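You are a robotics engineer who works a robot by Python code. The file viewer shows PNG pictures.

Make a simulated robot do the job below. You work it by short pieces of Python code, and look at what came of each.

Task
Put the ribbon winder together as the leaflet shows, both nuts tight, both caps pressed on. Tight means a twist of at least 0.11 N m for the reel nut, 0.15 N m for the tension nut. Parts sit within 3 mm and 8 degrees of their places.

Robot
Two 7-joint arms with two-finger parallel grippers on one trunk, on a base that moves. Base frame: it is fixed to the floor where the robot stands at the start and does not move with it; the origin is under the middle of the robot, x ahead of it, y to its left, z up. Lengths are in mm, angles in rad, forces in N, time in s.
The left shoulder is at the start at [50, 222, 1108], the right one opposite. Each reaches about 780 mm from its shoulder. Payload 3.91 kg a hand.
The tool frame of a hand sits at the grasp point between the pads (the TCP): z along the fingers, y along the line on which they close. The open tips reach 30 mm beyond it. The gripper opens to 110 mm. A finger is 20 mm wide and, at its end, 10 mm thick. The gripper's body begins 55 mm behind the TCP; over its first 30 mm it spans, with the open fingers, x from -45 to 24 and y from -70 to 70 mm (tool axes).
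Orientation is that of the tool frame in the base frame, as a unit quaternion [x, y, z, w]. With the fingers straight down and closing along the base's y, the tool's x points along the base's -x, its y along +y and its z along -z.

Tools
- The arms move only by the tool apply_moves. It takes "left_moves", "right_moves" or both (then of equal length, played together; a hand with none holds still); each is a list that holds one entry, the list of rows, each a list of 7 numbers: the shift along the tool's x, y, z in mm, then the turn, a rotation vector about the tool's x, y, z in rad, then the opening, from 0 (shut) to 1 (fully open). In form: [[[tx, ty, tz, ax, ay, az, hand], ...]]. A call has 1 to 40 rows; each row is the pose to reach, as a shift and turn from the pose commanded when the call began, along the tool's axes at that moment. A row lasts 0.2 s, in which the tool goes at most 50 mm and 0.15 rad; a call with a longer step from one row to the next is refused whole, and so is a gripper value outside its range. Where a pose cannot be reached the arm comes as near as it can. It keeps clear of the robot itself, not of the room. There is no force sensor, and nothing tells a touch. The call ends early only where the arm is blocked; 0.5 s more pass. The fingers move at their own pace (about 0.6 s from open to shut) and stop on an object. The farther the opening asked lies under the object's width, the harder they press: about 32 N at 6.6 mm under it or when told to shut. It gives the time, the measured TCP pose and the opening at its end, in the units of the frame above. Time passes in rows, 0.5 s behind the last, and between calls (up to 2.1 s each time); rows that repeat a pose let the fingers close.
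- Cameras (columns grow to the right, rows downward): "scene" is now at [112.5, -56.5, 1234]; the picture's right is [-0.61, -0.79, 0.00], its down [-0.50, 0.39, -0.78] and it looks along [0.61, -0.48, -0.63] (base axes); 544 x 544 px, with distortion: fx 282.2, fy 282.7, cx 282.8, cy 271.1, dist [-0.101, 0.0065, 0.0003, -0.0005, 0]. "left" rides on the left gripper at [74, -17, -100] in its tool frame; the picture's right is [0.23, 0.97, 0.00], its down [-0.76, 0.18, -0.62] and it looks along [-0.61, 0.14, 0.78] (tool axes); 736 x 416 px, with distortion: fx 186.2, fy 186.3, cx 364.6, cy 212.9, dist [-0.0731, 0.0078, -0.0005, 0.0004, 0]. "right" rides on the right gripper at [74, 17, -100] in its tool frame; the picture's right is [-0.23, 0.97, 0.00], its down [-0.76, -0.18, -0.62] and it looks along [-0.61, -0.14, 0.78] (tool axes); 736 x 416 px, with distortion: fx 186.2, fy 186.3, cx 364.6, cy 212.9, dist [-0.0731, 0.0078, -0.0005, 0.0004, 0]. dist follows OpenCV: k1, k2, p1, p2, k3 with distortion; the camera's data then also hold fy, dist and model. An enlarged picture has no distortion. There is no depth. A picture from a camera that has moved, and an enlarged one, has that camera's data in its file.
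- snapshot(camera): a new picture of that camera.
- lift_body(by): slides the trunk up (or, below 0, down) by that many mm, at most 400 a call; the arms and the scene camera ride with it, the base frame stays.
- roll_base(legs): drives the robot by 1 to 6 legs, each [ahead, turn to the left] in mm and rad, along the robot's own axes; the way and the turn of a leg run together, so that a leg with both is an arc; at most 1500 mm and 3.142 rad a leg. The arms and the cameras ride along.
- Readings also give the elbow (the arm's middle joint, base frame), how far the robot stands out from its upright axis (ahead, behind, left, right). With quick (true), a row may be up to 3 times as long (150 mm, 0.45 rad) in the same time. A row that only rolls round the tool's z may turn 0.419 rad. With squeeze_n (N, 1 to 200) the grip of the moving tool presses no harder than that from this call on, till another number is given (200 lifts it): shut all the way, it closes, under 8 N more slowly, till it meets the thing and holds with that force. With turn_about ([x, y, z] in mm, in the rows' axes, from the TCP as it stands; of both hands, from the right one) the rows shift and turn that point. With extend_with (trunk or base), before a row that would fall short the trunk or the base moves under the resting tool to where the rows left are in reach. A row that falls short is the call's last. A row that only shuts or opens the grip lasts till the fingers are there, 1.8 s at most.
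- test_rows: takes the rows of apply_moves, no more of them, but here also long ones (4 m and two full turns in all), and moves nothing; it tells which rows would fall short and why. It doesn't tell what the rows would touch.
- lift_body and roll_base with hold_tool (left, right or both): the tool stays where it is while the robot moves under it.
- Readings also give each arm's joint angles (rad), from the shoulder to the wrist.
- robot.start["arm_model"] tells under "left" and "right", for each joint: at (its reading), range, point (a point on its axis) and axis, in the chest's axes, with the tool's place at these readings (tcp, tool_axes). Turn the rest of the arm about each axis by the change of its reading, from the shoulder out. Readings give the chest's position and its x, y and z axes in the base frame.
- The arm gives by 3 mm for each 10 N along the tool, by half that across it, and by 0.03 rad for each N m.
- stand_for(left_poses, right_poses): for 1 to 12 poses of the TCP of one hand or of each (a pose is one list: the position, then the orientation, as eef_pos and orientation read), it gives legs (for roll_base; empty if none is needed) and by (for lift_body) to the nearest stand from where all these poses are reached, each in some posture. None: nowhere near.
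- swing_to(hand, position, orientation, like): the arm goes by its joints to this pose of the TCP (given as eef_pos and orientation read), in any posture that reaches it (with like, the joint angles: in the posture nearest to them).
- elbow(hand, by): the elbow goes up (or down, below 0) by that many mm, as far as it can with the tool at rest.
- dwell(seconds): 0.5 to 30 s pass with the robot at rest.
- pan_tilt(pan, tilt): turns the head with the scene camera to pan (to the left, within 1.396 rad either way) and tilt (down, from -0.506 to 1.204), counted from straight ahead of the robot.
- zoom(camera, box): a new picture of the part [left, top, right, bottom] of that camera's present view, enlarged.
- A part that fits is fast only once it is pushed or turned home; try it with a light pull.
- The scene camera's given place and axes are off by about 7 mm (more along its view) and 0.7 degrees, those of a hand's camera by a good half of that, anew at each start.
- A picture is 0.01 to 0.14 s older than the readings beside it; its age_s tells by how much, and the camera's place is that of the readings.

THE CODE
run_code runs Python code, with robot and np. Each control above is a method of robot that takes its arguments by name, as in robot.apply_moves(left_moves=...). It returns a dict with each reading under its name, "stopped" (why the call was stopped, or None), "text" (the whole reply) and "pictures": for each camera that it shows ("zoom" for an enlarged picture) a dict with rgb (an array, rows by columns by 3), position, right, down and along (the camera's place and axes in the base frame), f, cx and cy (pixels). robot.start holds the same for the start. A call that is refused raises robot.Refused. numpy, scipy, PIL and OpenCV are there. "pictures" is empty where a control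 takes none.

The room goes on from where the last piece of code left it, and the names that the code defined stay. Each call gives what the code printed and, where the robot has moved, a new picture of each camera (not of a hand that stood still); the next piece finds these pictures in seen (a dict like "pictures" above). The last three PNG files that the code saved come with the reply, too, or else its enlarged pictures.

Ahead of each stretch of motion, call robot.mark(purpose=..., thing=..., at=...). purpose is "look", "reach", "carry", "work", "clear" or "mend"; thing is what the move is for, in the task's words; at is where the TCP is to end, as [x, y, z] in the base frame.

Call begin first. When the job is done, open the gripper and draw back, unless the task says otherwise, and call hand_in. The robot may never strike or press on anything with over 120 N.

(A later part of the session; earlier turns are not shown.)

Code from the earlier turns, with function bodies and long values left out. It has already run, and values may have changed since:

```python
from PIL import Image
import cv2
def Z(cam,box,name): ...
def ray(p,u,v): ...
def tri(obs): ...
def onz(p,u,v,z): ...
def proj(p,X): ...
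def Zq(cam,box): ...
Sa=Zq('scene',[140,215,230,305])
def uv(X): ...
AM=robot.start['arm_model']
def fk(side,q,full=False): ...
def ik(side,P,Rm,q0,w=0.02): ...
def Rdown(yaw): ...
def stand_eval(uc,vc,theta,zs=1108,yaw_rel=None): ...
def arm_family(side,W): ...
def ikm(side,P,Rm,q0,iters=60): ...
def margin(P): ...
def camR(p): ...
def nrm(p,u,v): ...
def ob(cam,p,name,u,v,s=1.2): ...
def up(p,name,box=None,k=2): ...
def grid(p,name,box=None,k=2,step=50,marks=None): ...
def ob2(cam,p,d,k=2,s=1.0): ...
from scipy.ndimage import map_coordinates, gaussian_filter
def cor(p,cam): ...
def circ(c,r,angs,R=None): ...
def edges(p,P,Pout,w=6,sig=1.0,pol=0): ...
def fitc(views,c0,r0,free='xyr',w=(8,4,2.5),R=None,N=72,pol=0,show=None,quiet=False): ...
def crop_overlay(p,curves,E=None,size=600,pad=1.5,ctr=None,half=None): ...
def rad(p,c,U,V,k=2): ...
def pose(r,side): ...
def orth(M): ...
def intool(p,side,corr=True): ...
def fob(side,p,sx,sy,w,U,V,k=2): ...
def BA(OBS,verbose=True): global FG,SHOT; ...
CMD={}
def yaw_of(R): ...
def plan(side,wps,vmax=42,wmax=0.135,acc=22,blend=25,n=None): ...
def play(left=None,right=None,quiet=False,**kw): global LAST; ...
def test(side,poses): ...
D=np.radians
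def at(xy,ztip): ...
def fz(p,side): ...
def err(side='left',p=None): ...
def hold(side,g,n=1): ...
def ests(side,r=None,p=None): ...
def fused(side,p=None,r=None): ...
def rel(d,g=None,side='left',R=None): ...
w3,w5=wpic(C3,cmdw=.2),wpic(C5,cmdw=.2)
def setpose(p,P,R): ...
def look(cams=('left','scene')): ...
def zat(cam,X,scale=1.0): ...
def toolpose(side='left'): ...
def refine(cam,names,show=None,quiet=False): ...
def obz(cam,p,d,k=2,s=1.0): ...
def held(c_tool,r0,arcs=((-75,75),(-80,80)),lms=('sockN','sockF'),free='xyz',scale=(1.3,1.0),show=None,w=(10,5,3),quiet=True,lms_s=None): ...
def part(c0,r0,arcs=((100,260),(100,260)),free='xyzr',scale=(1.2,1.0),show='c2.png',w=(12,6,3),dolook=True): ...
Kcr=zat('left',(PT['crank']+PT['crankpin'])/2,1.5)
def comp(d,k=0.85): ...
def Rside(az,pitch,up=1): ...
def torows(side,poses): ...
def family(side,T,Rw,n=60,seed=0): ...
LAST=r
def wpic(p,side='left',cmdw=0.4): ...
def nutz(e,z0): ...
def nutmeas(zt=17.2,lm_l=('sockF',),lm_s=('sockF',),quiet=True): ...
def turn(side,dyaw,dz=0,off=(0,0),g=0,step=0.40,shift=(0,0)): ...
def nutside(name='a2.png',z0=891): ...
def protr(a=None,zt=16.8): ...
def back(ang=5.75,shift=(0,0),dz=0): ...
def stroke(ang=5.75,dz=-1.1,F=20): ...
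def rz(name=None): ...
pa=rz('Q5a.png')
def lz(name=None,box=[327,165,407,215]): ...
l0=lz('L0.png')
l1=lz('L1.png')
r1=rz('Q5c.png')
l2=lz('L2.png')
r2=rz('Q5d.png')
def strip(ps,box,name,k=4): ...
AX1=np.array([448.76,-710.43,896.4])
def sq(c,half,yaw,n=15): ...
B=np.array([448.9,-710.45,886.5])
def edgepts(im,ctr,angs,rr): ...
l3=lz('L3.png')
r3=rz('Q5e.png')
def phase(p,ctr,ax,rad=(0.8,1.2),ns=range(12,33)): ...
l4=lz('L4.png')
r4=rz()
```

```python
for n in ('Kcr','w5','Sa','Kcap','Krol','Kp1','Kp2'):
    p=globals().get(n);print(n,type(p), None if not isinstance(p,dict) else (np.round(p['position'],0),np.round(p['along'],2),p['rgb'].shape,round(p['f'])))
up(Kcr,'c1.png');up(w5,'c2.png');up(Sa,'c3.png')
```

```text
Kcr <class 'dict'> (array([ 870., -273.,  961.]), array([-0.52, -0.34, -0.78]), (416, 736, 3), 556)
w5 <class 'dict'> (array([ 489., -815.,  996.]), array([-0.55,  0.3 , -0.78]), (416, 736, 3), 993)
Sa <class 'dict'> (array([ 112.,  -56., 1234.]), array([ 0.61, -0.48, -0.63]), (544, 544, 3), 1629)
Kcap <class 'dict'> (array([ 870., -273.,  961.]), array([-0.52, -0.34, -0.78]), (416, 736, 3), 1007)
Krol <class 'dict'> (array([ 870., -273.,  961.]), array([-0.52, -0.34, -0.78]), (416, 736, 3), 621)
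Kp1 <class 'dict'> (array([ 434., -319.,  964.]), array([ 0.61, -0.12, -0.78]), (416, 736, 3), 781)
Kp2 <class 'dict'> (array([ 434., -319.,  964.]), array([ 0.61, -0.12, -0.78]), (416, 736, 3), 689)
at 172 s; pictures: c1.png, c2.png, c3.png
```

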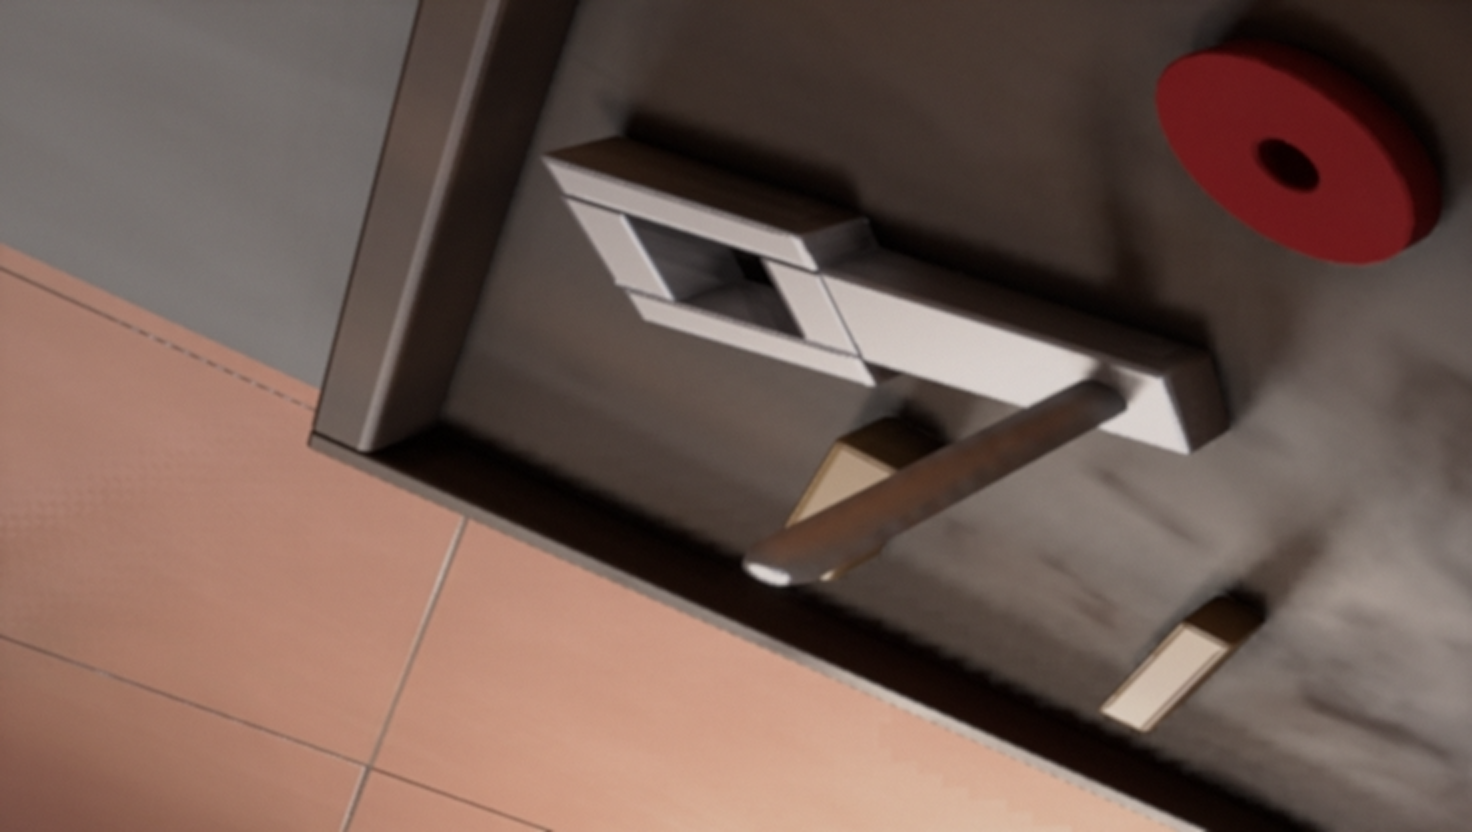

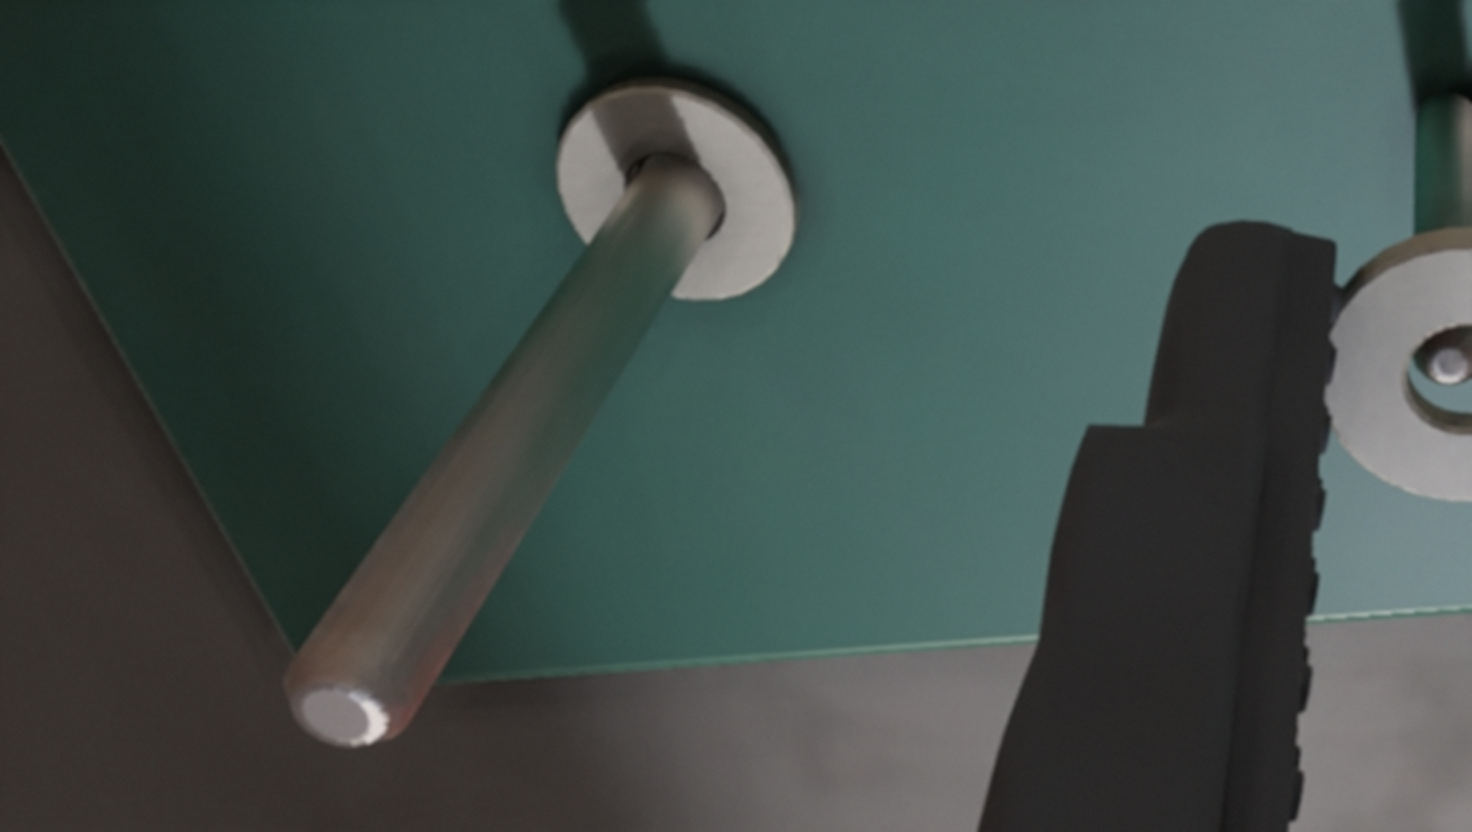

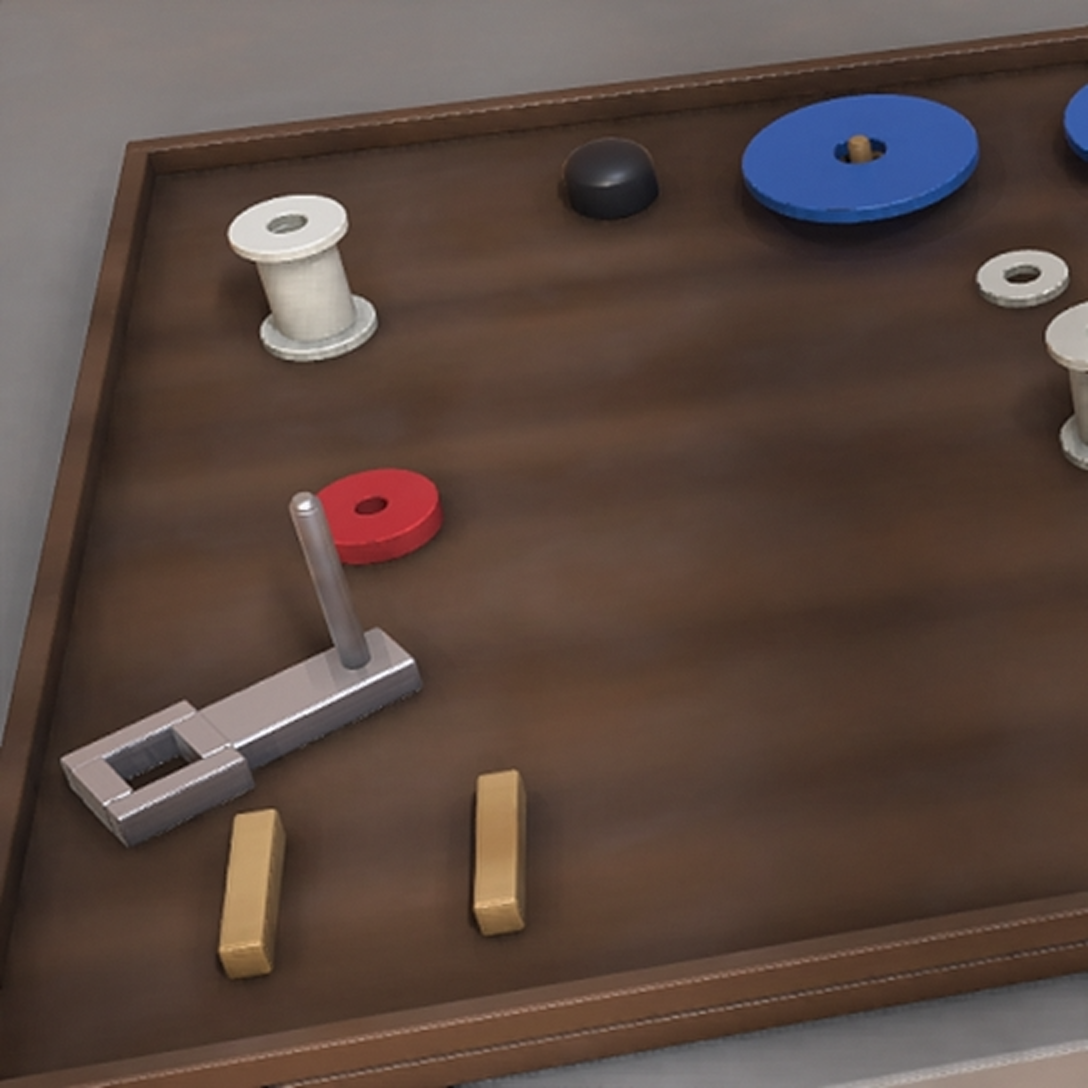

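```python
print('cam' in Sa,'cam' in Kcr)
Sac=Sa if 'cam' in Sa else cor(Sa,'scene')
prs={'A':((62,760),(543,157)),'B':((187,700),(800,237)),'C':((243,760),(875,387)),'D':((118,825),(640,320)),'h1':((105,757),(620,213)),'h2':((172,727),(762,260)),'h3':((198,757),(805,338)),'h4':((130,790),(675,302)),'e1':((380,628),(1162,377)),'e2':((417,662),(1188,452)),'pt':((305,500),(768,573))}
for k,(s,c) in prs.items():
    print(k,tri([(Sac,s[0]/2,s[1]/2),(Kcr,c[0]/2,c[1]/2)]) , onz(Sac,s[0]/2,s[1]/2,819),onz(Kcr,c[0]/2,c[1]/2,819))
for s in ((236,812),(277,808),(222,950),(265,948),(478,775),(520,770),(474,903),(518,900),(30,880),(75,560)): print(s,onz(Sac,s[0]/2,s[1]/2,819))
```

```text
False True
A (array([690.79, -89.83, 819.07]), [0.09, 0.09]) [690.79 -89.9  819.  ] [690.68 -89.62 819.  ]
B (array([ 694.73, -115.19,  819.2 ]), [0.16, 0.16]) [ 694.85 -115.34  819.  ] [ 694.46 -114.77  819.  ]
C (array([ 669.22, -118.22,  819.06]), [0.09, 0.09]) [ 669.37 -118.16  819.  ] [ 669.15 -118.27  819.  ]
D (array([664.91, -92.64, 818.82]), [0.2, 0.2]) [664.47 -92.77 819.  ] [665.12 -92.59 819.  ]
h1 (array([686.37, -96.57, 819.47]), [0.37, 0.37]) [686.64 -96.89 819.  ] [685.68 -95.47 819.  ]
h2 (array([ 687.62, -110.14,  819.38]), [0.1, 0.1]) [ 688.06 -110.27  819.  ] [ 687.11 -109.58  819.  ]
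h3 (array([ 674.79, -111.61,  819.39]), [0.31, 0.31]) [ 675.62 -111.43  819.  ] [ 674.31 -111.57  819.  ]
h4 (array([672.49, -97.92, 819.56]), [0.3, 0.3]) [673.55 -97.75 819.  ] [671.77 -97.63 819.  ]
e1 (array([ 694.83, -154.29,  819.  ]), [0.26, 0.26]) [ 694.62 -154.5   819.  ] [ 694.83 -154.    819.  ]
e2 (array([ 679.99, -156.32,  818.48]), [0.39, 0.39]) [ 679.  -156.5  819. ] [ 680.68 -156.31  819.  ]
pt (array([ 685.85, -146.77,  859.91]), [0.13, 0.13]) [ 748.92 -157.56  819.  ] [611.25 -95.4  819.  ]
(236, 812) [ 654.63 -112.    819.  ]
(277, 808) [ 651.04 -118.68  819.  ]
(222, 950) [617.57 -97.39 819.  ]
(265, 948) [ 613.34 -103.84  819.  ]
(478, 775) [ 637.15 -153.18  819.  ]
(520, 770) [ 633.66 -160.28  819.  ]
(474, 903) [ 601.98 -138.89  819.  ]
(518, 900) [ 597.82 -145.73  819.  ]
(30, 880) [658.49 -74.86 819.  ]
(75, 560) [ 756.65 -111.38  819.  ]
at 172 s; pictures: none, as the robot has not moved
```

```python
print(np.round(AM['left']['range'],2).tolist())
CH=np.array(LAST['chest position']);CR=np.array(LAST['chest axes']).T
def inchest(P,R): return CR.T@(P-CH),CR.T@R
crH=np.array([679.9,-104.0]);azc=D(-81)
gp=crH+25.5*np.array([np.cos(azc),np.sin(azc)]);pl=AX1[:2]+25.5*np.array([np.cos(D(66.2)),np.sin(D(66.2))])
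q0=np.array(LAST['left_joint angles'])
for nm,P,yaw in (('pickA',at(gp,812.5),99),('pickB',at(gp,812.5),279),('placeA',at(pl,879),-113.8),('placeB',at(pl,879),66.2)):
    for j7 in (-2.5,0,2.5):
        q=q0.copy();q[6]=j7
        print(nm,ikm('left',*inchest(P,Rdown(D(yaw))),q))
print(np.degrees(np.arctan2(CMD['left'][1][1,0],CMD['left'][1][0,0])))
hi=at(CMD['left'][0][:2],930)
for seq in ((-24,40,99,30,-40,-113.8),(-24,120,279,200,130,66.2)):
    ps=[(hi,Rdown(D(seq[0])),.3),(at((600,-450),930),Rdown(D(seq[1])),.3),(at(gp,880),Rdown(D(seq[2])),.3),(at(gp,812.5),Rdown(D(seq[2])),.3),(at(gp,900),Rdown(D(seq[2])),.3),(at((620,-350),930),Rdown(D(seq[3])),.3),(at((540,-550),930),Rdown(D(seq[4])),.3),(at(pl,910),Rdown(D(seq[5])),.3),(at(pl,879),Rdown(D(seq[5])),.3)]
    test('left',ps)
```

```text
[[-1.15, 2.97], [-0.4, 2.57], [-2.57, 2.57], [0.03, 2.51], [-2.86, 2.86], [-2.01, 2.01], [-3.0, 3.0]]
pickA (array([ 1.2 ,  2.2 , -1.83,  1.44,  1.9 , -1.06, -7.56]), np.float64(1.156679772130055e-13), np.float64(0.36527476236148315), 1)
pickA (array([ 1.12,  2.19, -1.82,  1.44,  1.96, -1.02, -1.3 ]), np.float64(1.0845964142784046e-13), np.float64(0.3758230440729853), 1)
pickA (array([ 1.17,  2.2 , -1.82,  1.44,  1.92, -1.05, -1.28]), np.float64(1.191086668529821e-13), np.float64(0.36927095304232216), 1)
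pickB (array([ 1.13,  2.19, -1.82,  1.44,  1.95, -1.03, -4.43]), np.float64(4.951927247710138e-13), np.float64(0.37408886798560914), 1)
pickB (array([ 1.18,  2.2 , -1.82,  1.44,  1.91, -1.05, -4.42]), np.float64(2.878355914579216e-13), np.float64(0.36701129990920967), 1)
pickB (array([ 1.12,  2.19, -1.82,  1.44,  1.96, -1.02,  1.84]), np.float64(3.510541355079688e-13), np.float64(0.37653152368964227), 1)
placeA (array([ 1.63,  0.89, -1.7 ,  1.98,  1.58, -1.48, -3.02]), np.float64(6.961868572213853e-14), np.float64(0.5223988266684614), 5)
placeA (array([ 1.64,  0.89, -1.7 ,  1.98,  1.58, -1.48, -3.02]), np.float64(1.632702903446565e-13), np.float64(0.5240923068111896), 5)
placeA (array([ 1.62,  0.89, -1.68,  1.98,  1.57, -1.49,  3.26]), np.float64(8.526512829121202e-14), np.float64(0.5139323787297903), 5)
placeB (array([ 1.59,  0.89, -1.64,  1.98,  1.56, -1.52,  0.12]), np.float64(2.6812987050722663e-13), np.float64(0.49206394896404393), 5)
placeB (array([ 1.63,  0.89, -1.69,  1.98,  1.57, -1.49,  0.12]), np.float64(1.530555893832145e-13), np.float64(0.5188881537379841), 5)
placeB (array([ 1.64,  0.89, -1.7 ,  1.98,  1.58, -1.48,  0.12]), np.float64(1.0247593068766006e-13), np.float64(0.5241398922894376), 5)
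-24.433534919588368
9 left hand would fall short: row 9 (row 9: joint 7 at its end (1 is at the shoulder); short by 11.0 mm and 0.017 rad; another posture of the arm reaches the last pose; with extend_with the robot looks for a place from which the rows are in reach)
9 every row is in reach
at 172 s; pictures: scene
```

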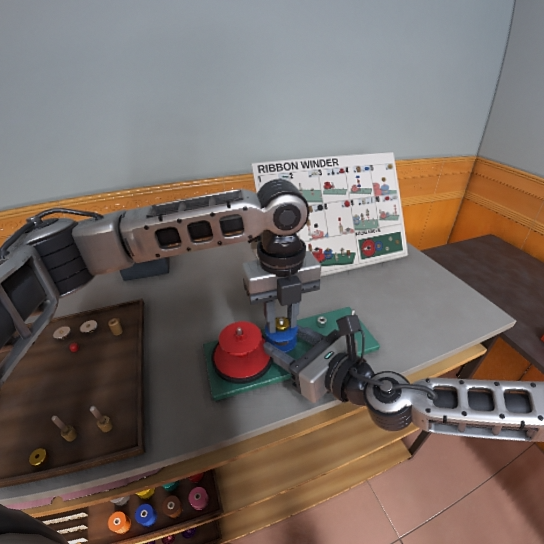

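```python
robot.mark(purpose='clear',thing='reel nut',at=[419,-777,950])
play(left=hold('left',0.34),right=hold('right',0.65),quiet=True)
Rr=CMD['right'][1].copy()
pr_=plan('right',[(CMD['right'][0]+[0,0,2]-Rr[:,2]*8,Rr,.65),(CMD['right'][0]+[0,0,2]-Rr[:,2]*62,Rr,.65),(np.array([285,-790,885.]),Rr,.4)],vmax=25,blend=12)
Pl=CMD['left'][0].copy()
hov=at(gp,850)
wps=[(at(Pl[:2],905),Rdown(D(-14)),.34),(at(Pl[:2]+[12,10],935),Rdown(D(5)),.33),(at((560,-560),940),Rdown(D(95)),.3),(at((670,-300),935),Rdown(D(185)),.27),(at(gp,890),Rdown(D(262)),.25),(hov,Rdown(D(279)),.25)]
pl_=plan('left',wps,wmax=0.147,acc=30)
print(len(pl_),len(pr_))
test('left',pl_[:40])
```

```text
38 6
38 every row is in reach
at 173 s; pictures: scene, right, left
```

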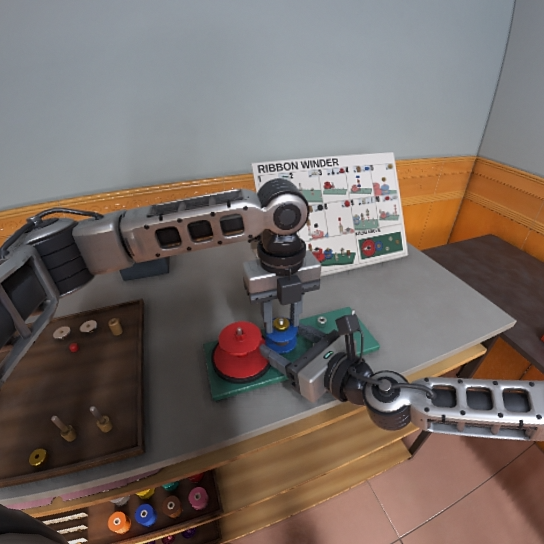

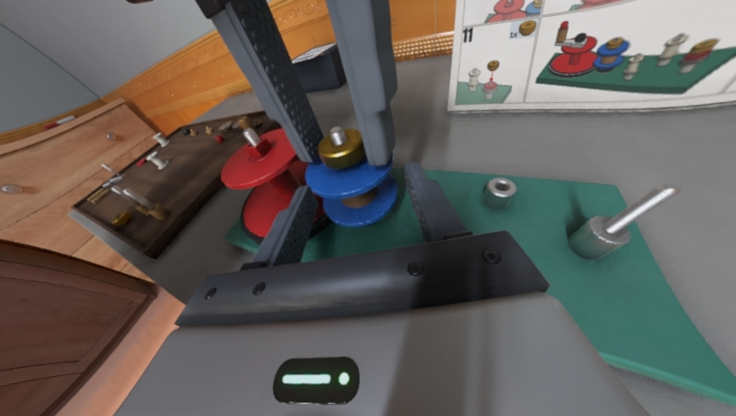

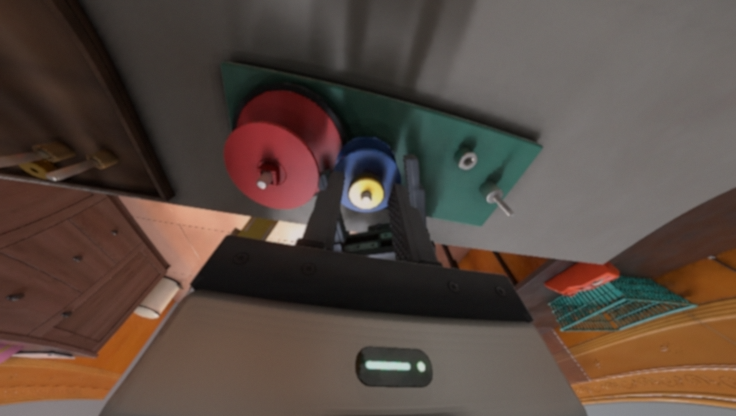

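```python
wps[-2]=(at(gp,885),Rdown(D(266)),.25);wps[-1]=(at(gp,832),Rdown(D(279)),.25)
pl_=plan('left',wps,wmax=0.147,acc=30);print(len(pl_))
pr_=plan('right',[(CMD['right'][0]+[0,0,2]-Rr[:,2]*8,Rr,.65),(CMD['right'][0]+[0,0,2]-Rr[:,2]*62,Rr,.65),(np.array([285,-790,885.]),Rr,.4)],vmax=18,blend=12)
robot.mark(purpose='reach',thing='crank',at=at(gp,812.5).tolist())
play(left=pl_,right=pr_)
look(('left',))
def crank_model(H,az,z,R=None):
    e=np.array([np.cos(az),np.sin(az),0]);n=np.array([-e[1],e[0],0]);c=np.array([H[0],H[1],z])
    L=lambda pts,k=12:np.vstack([np.linspace(c+e*a[0]+n*a[1],c+e*b[0]+n*b[1],k) for a,b in zip(pts[:-1],pts[1:])])
    return [L([(13,13),(-13,13),(-13,-13),(13,-13),(13,13)]),L([(6.8,6.8),(-6.8,6.8),(-6.8,-6.8),(6.8,-6.8),(6.8,6.8)],8),L([(13,7),(51,7),(51,-7),(13,-7)],16),circ(c+e*43.5+[0,0,41],1.5,np.linspace(0,6.28,16))]
a=zat('left',np.r_[gp,825],2.2)
Image.fromarray(crop_overlay(a,crank_model(crH,azc,819),size=1100,pad=1.2)).save('c1.png')
```

```text
38
left t 180.6 rows 38 pos [ 682.5 -128.8  857. ] err [-1.39  0.39 -1.75] rot err [-0.0028, -0.0002, -0.0014] w 27.2 q [1.463, 2.278, -1.756, 1.468, 1.672, -1.312, 1.915] elbow [402.8, -95.3, 1120.3] chest [79.4, -448.8, 1102.1]
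right t 180.6 rows 38 pos [ 285.4 -789.9  885.5] err [0.4 0.1 0.5] rot err [0.0028, 0.0013, -0.0003] w 43.8 q [1.23, 0.829, -1.874, 2.161, -0.648, -0.429, -1.323] elbow [-155.1, -886.1, 1024.4] chest [79.4, -448.8, 1102.1]
at 181 s; pictures: scene, right, left, c1.png
```

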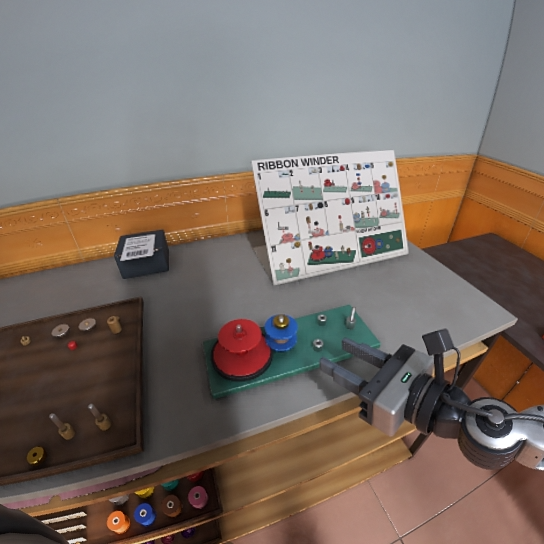

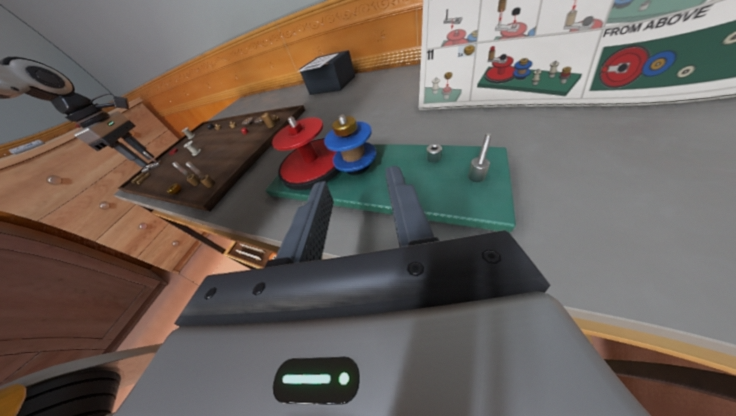

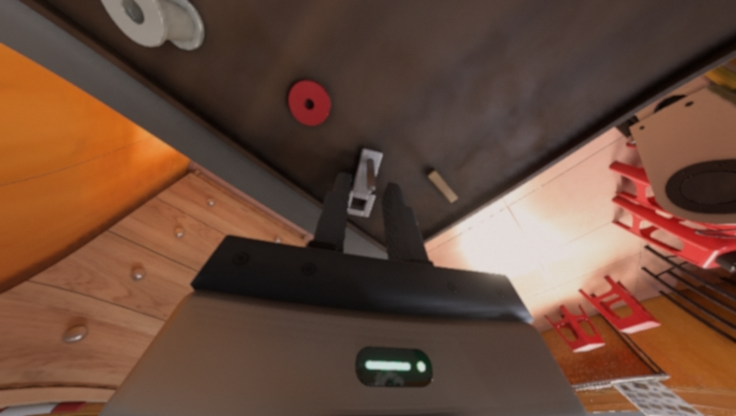

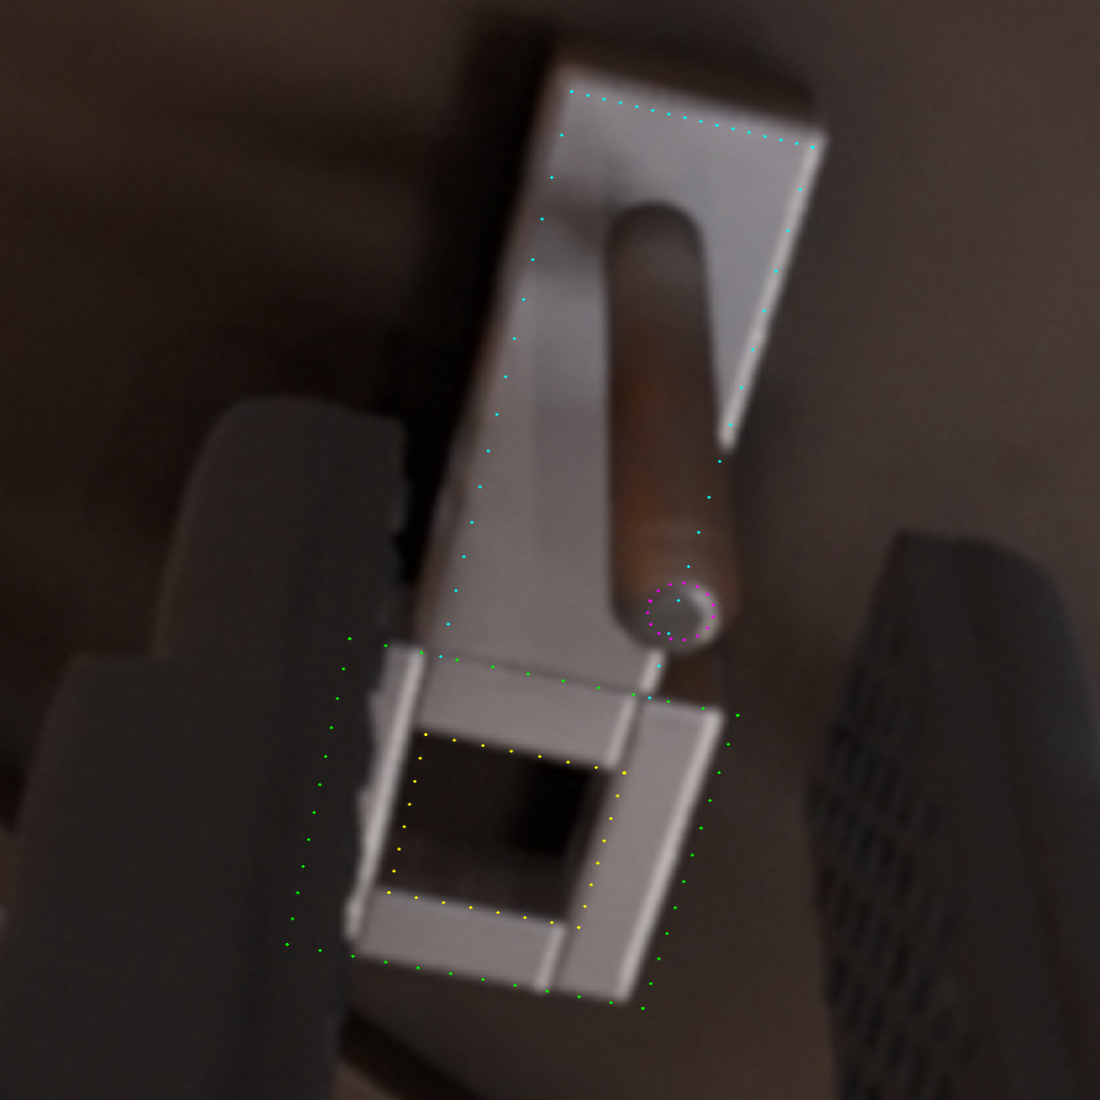

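```python
def uncrop(p,curves,size,pad):
    al=np.vstack([proj(p,c) for c in curves]);m=(al.max(0)+al.min(0))/2;h=max((al.max(0)-al.min(0)).max()/2*pad,25);k=size/(2*h)
    return lambda u,v:((u+.5)/k+m[0]-h,(v+.5)/k+m[1]-h)
f=uncrop(a,crank_model(crH,azc,819),1100,1.2)
P,R=toolpose();print(P,P-CMD['left'][0])
for nm,uv_,z in (('h',(418,727),819),('h',(612,768),819),('h',(567,922),819),('h',(380,892),819),('e',(556,72),819),('e',(826,133),819),('H',(724,712),819),('H',(628,1000),819),('pt',(680,615),860),('pb',(655,237),819)):
    X=onz(a,*f(*uv_),z);print(nm,X,R.T@(X-P))
look(('scene','right'))
refine('scene',['sockN','sockF','studtip']);refine('right',['sockF','studtip','tip'])
b=zat('scene',B,1.0);c=zat('right',B,1.0)
cur=[sq(B-[0,0,1],6.4,D(-23.8)),circ(AX1,2.5,np.linspace(0,6.28,30))]
Image.fromarray(np.hstack([crop_overlay(b,cur,size=800,pad=2),crop_overlay(c,cur,size=800,pad=2)])).save('c1.png')
up(robot.zoom(camera='scene',box=[255,185,415,290])['pictures']['zoom'],'c2.png',k=3)
```

```text
[ 682.15 -128.7   856.92] [-1.74  0.49 -1.83]
h [ 688.32 -110.    819.  ] [-17.58  -9.03  37.88]
h [ 675.13 -111.81  819.  ] [-17.86   4.28  37.88]
h [673.02 -98.47 819.  ] [-31.38   4.27  37.85]
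h [686.11 -96.01 819.  ] [-31.75  -9.04  37.85]
e [ 695.98 -153.95  819.  ] [27.02 -9.71 37.98]
e [ 680.59 -156.48  819.  ] [27.1   5.89 37.99]
H [ 669.99 -118.75  819.  ] [-11.82  10.44  37.9 ]
H [666.27 -93.48 819.  ] [-37.35  10.15  37.84]
pt [ 686.64 -146.78  860.  ] [18.57 -1.6  -3.03]
pb [ 687.11 -147.21  819.  ] [18.97 -2.01 37.97]
scene shift [ 0.38  0.06 -0.01] mrad [-0.15 -0.53 -2.38] res [ 0.06  0.13  0.12  0.15 -0.27 -2.79]
right shift [ 0.33 -0.61  0.09] mrad [ 0.8   0.34 -0.55] res [-0.02 -0.41  0.03  0.11 -0.01  0.09]
at 181 s; pictures: c1.png, c2.png
```

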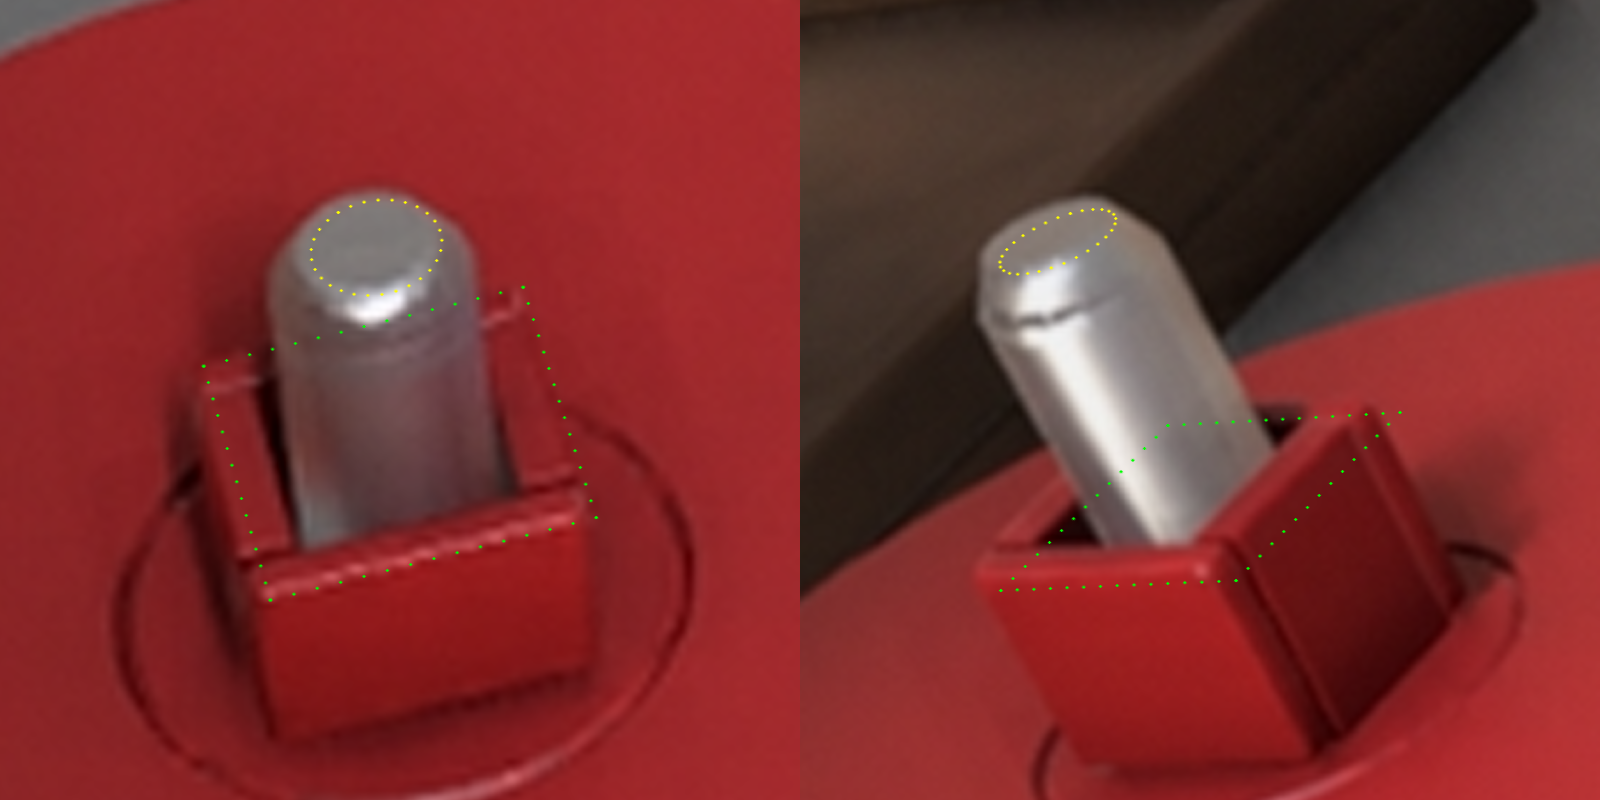

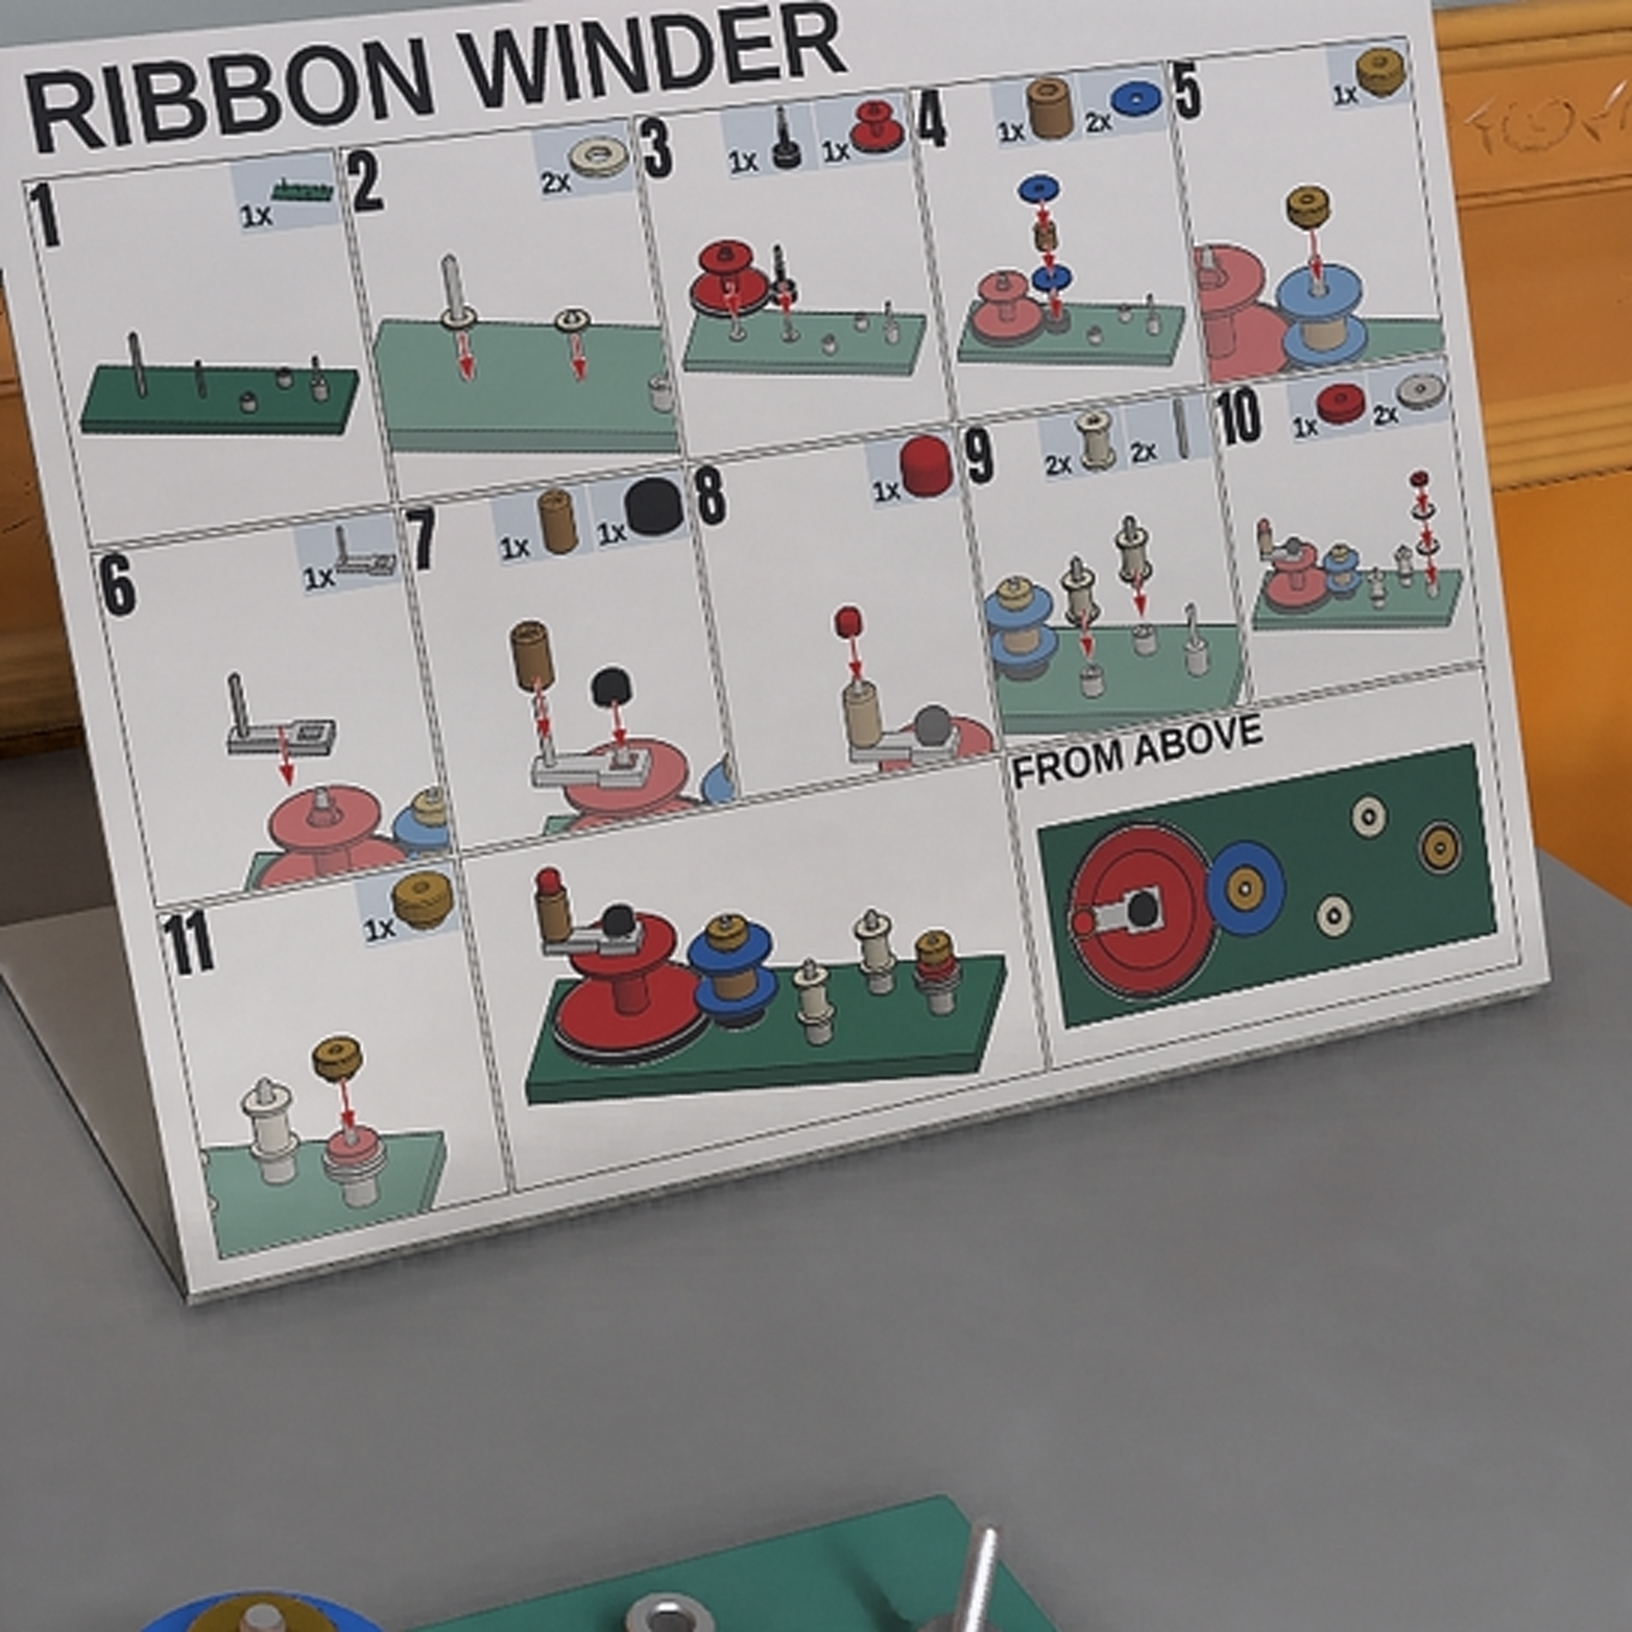

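```python
f1=uncrop(b,cur,800,2);f2=uncrop(c,cur,800,2)
for nm,s,r_ in (('near-left top',(262,598),(977-800,575)),('near-right top',(587,507),(1213-800,570)),('near-left bot',(277,740),(1083-800,765)),('near-right bot',(590,668),(1320-800,755)),('far-right top',(520,292),(1372-800,412))):
    print(nm,tri([(b,*f1(*s)),(c,*f2(*r_))]))
G=at((685.5,-129.9),813.2)
play(plan('left',[(G,Rdown(D(279.3)),.23)],vmax=14))
look(('left',));P,R=toolpose();print(P,P-G)
a=zat('left',np.r_[gp,825],2.2)
Image.fromarray(crop_overlay(a,crank_model((680.64,-104.07),D(-80.7),819),size=900,pad=1.2)).save('c1.png')
```

```text
near-left top (array([ 445.31, -701.51,  886.36]), [0.09, 0.09])
near-right top (array([ 440.32, -713.25,  886.3 ]), [0.16, 0.16])
near-left bot (array([ 445.47, -701.4 ,  878.01]), [0.09, 0.09])
near-right bot (array([ 440.78, -712.97,  877.61]), [0.24, 0.24])
far-right top (array([ 451.34, -718.19,  886.19]), [0.1, 0.1])
left t 181.6 rows 2 pos [ 684.5 -130.4  839.4] err [-1.   -0.5  -0.55] rot err [-0.0015, 0.0013, 0.0034] w 25.3 q [1.485, 2.253, -1.82, 1.445, 1.669, -1.267, 1.92] elbow [410.8, -98.6, 1114.4] chest [79.4, -448.8, 1102.2]
[ 684.09 -130.09  838.78] [-1.41 -0.19 -1.17]
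at 182 s; pictures: scene, left, c1.png
```

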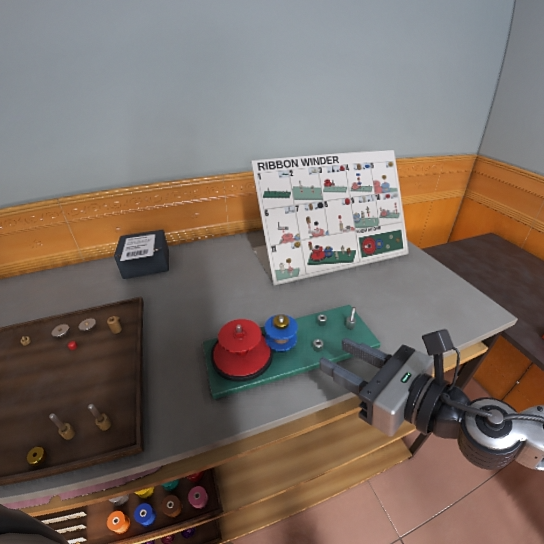

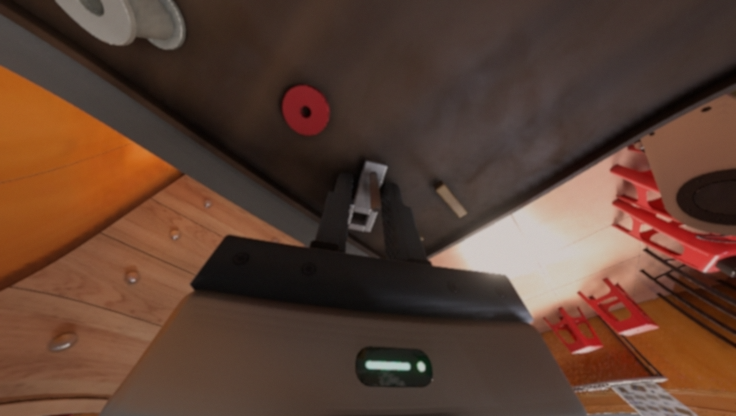

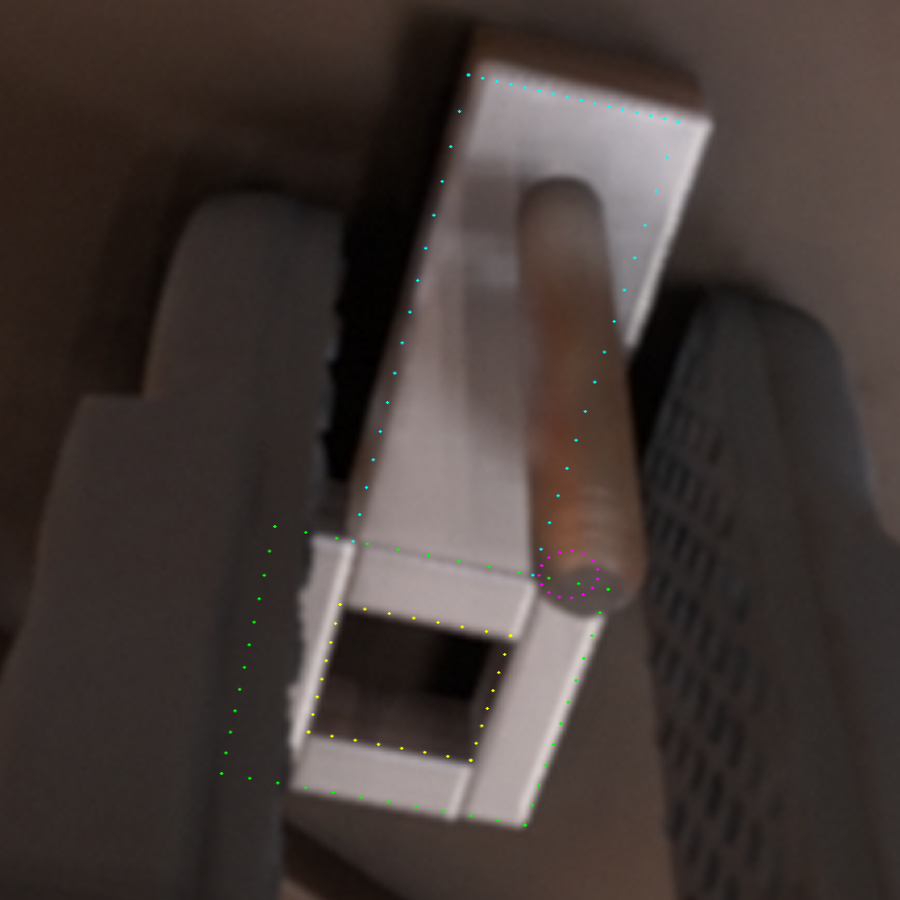

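```python
play(hold('left',0.0),squeeze_n=30)
BO=np.array([448.6,-709.95]);azT=D(66.6)
pl=BO+26*np.array([np.cos(azT),np.sin(azT)])
robot.mark(purpose='carry',thing='crank',at=at(pl,878.7).tolist())
G=CMD['left'][0].copy()
wps=[(G+[0,0,30],Rdown(D(277)),0),(at((670,-190),900),Rdown(D(240)),0),(at((580,-430),925),Rdown(D(150)),0),(at(pl+[8,16],922),Rdown(D(76)),0),(at(pl,901),Rdown(azT),0)]
pl_=plan('left',wps,wmax=0.147,acc=26);print(len(pl_));test('left',pl_)
play(pl_)
look(('left','scene','right'))
refine('left',['sockN','sockF','tip'][2:]);refine('scene',['sockN','sockF']);refine('right',['sockF','studtip','tip'])
P,R=toolpose();print(P,P-CMD['left'][0])
H0=P+R@[-26,0,19.8]
def crview(H0,az,z=None,name='c1.png',sc=(2.0,1.0,1.0),size=600,pad=1.25):
    cur=crank_model(H0[:2],az,H0[2])[:3];ps=[zat(c,H0+[0,0,-4],s) for c,s in zip(('left','scene','right'),sc)]
    cu=[cur[0],cur[1],sq(np.r_[BO,886.3],6.3,azT)]
    Image.fromarray(np.hstack([crop_overlay(p,cu,size=size,pad=pad) for p in ps])).save(name)
    return ps,[uncrop(p,cu,size,pad) for p in ps]
ps,fs=crview(H0,azT);print(H0)
```

```text
left t 182.2 rows 1 pos [ 684.5 -130.4  839.6] err [-1.   -0.5  -0.35] rot err [-0.0015, 0.0013, 0.0034] w 14.7 q [1.485, 2.253, -1.819, 1.445, 1.669, -1.267, 1.92] elbow [410.8, -98.6, 1114.4] chest [79.4, -448.9, 1102.2]
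28
28 every row is in reach
left t 188.2 rows 28 pos [ 456.7 -689.9  928.5] err [-2.23 -3.81  0.75] rot err [-0.0022, -0.0039, -0.0002] w 14.6 q [1.393, 0.871, -1.304, 1.986, 1.518, -1.737, 0.127] elbow [584.7, -432.8, 1070.4] chest [79.5, -448.8, 1102.4]
left shift [ 0.97 -1.74  1.52] mrad [-0.53  0.34 -0.12] res [0.02 0.03]
scene shift [0.19 0.06 0.13] mrad [ 0.17 -0.11  0.03] res [-0.01  0.01  0.01 -0.01]
right shift [ 0.36 -0.4  -0.15] mrad [ 0.99  0.03 -0.03] res [-0.03 -0.45  0.03  0.17  0.    0.04]
[ 458.17 -690.17  929.68] [-0.76 -4.08  1.93]
[ 447.83 -714.03  909.88]
at 188 s; pictures: scene, left, c1.png
```

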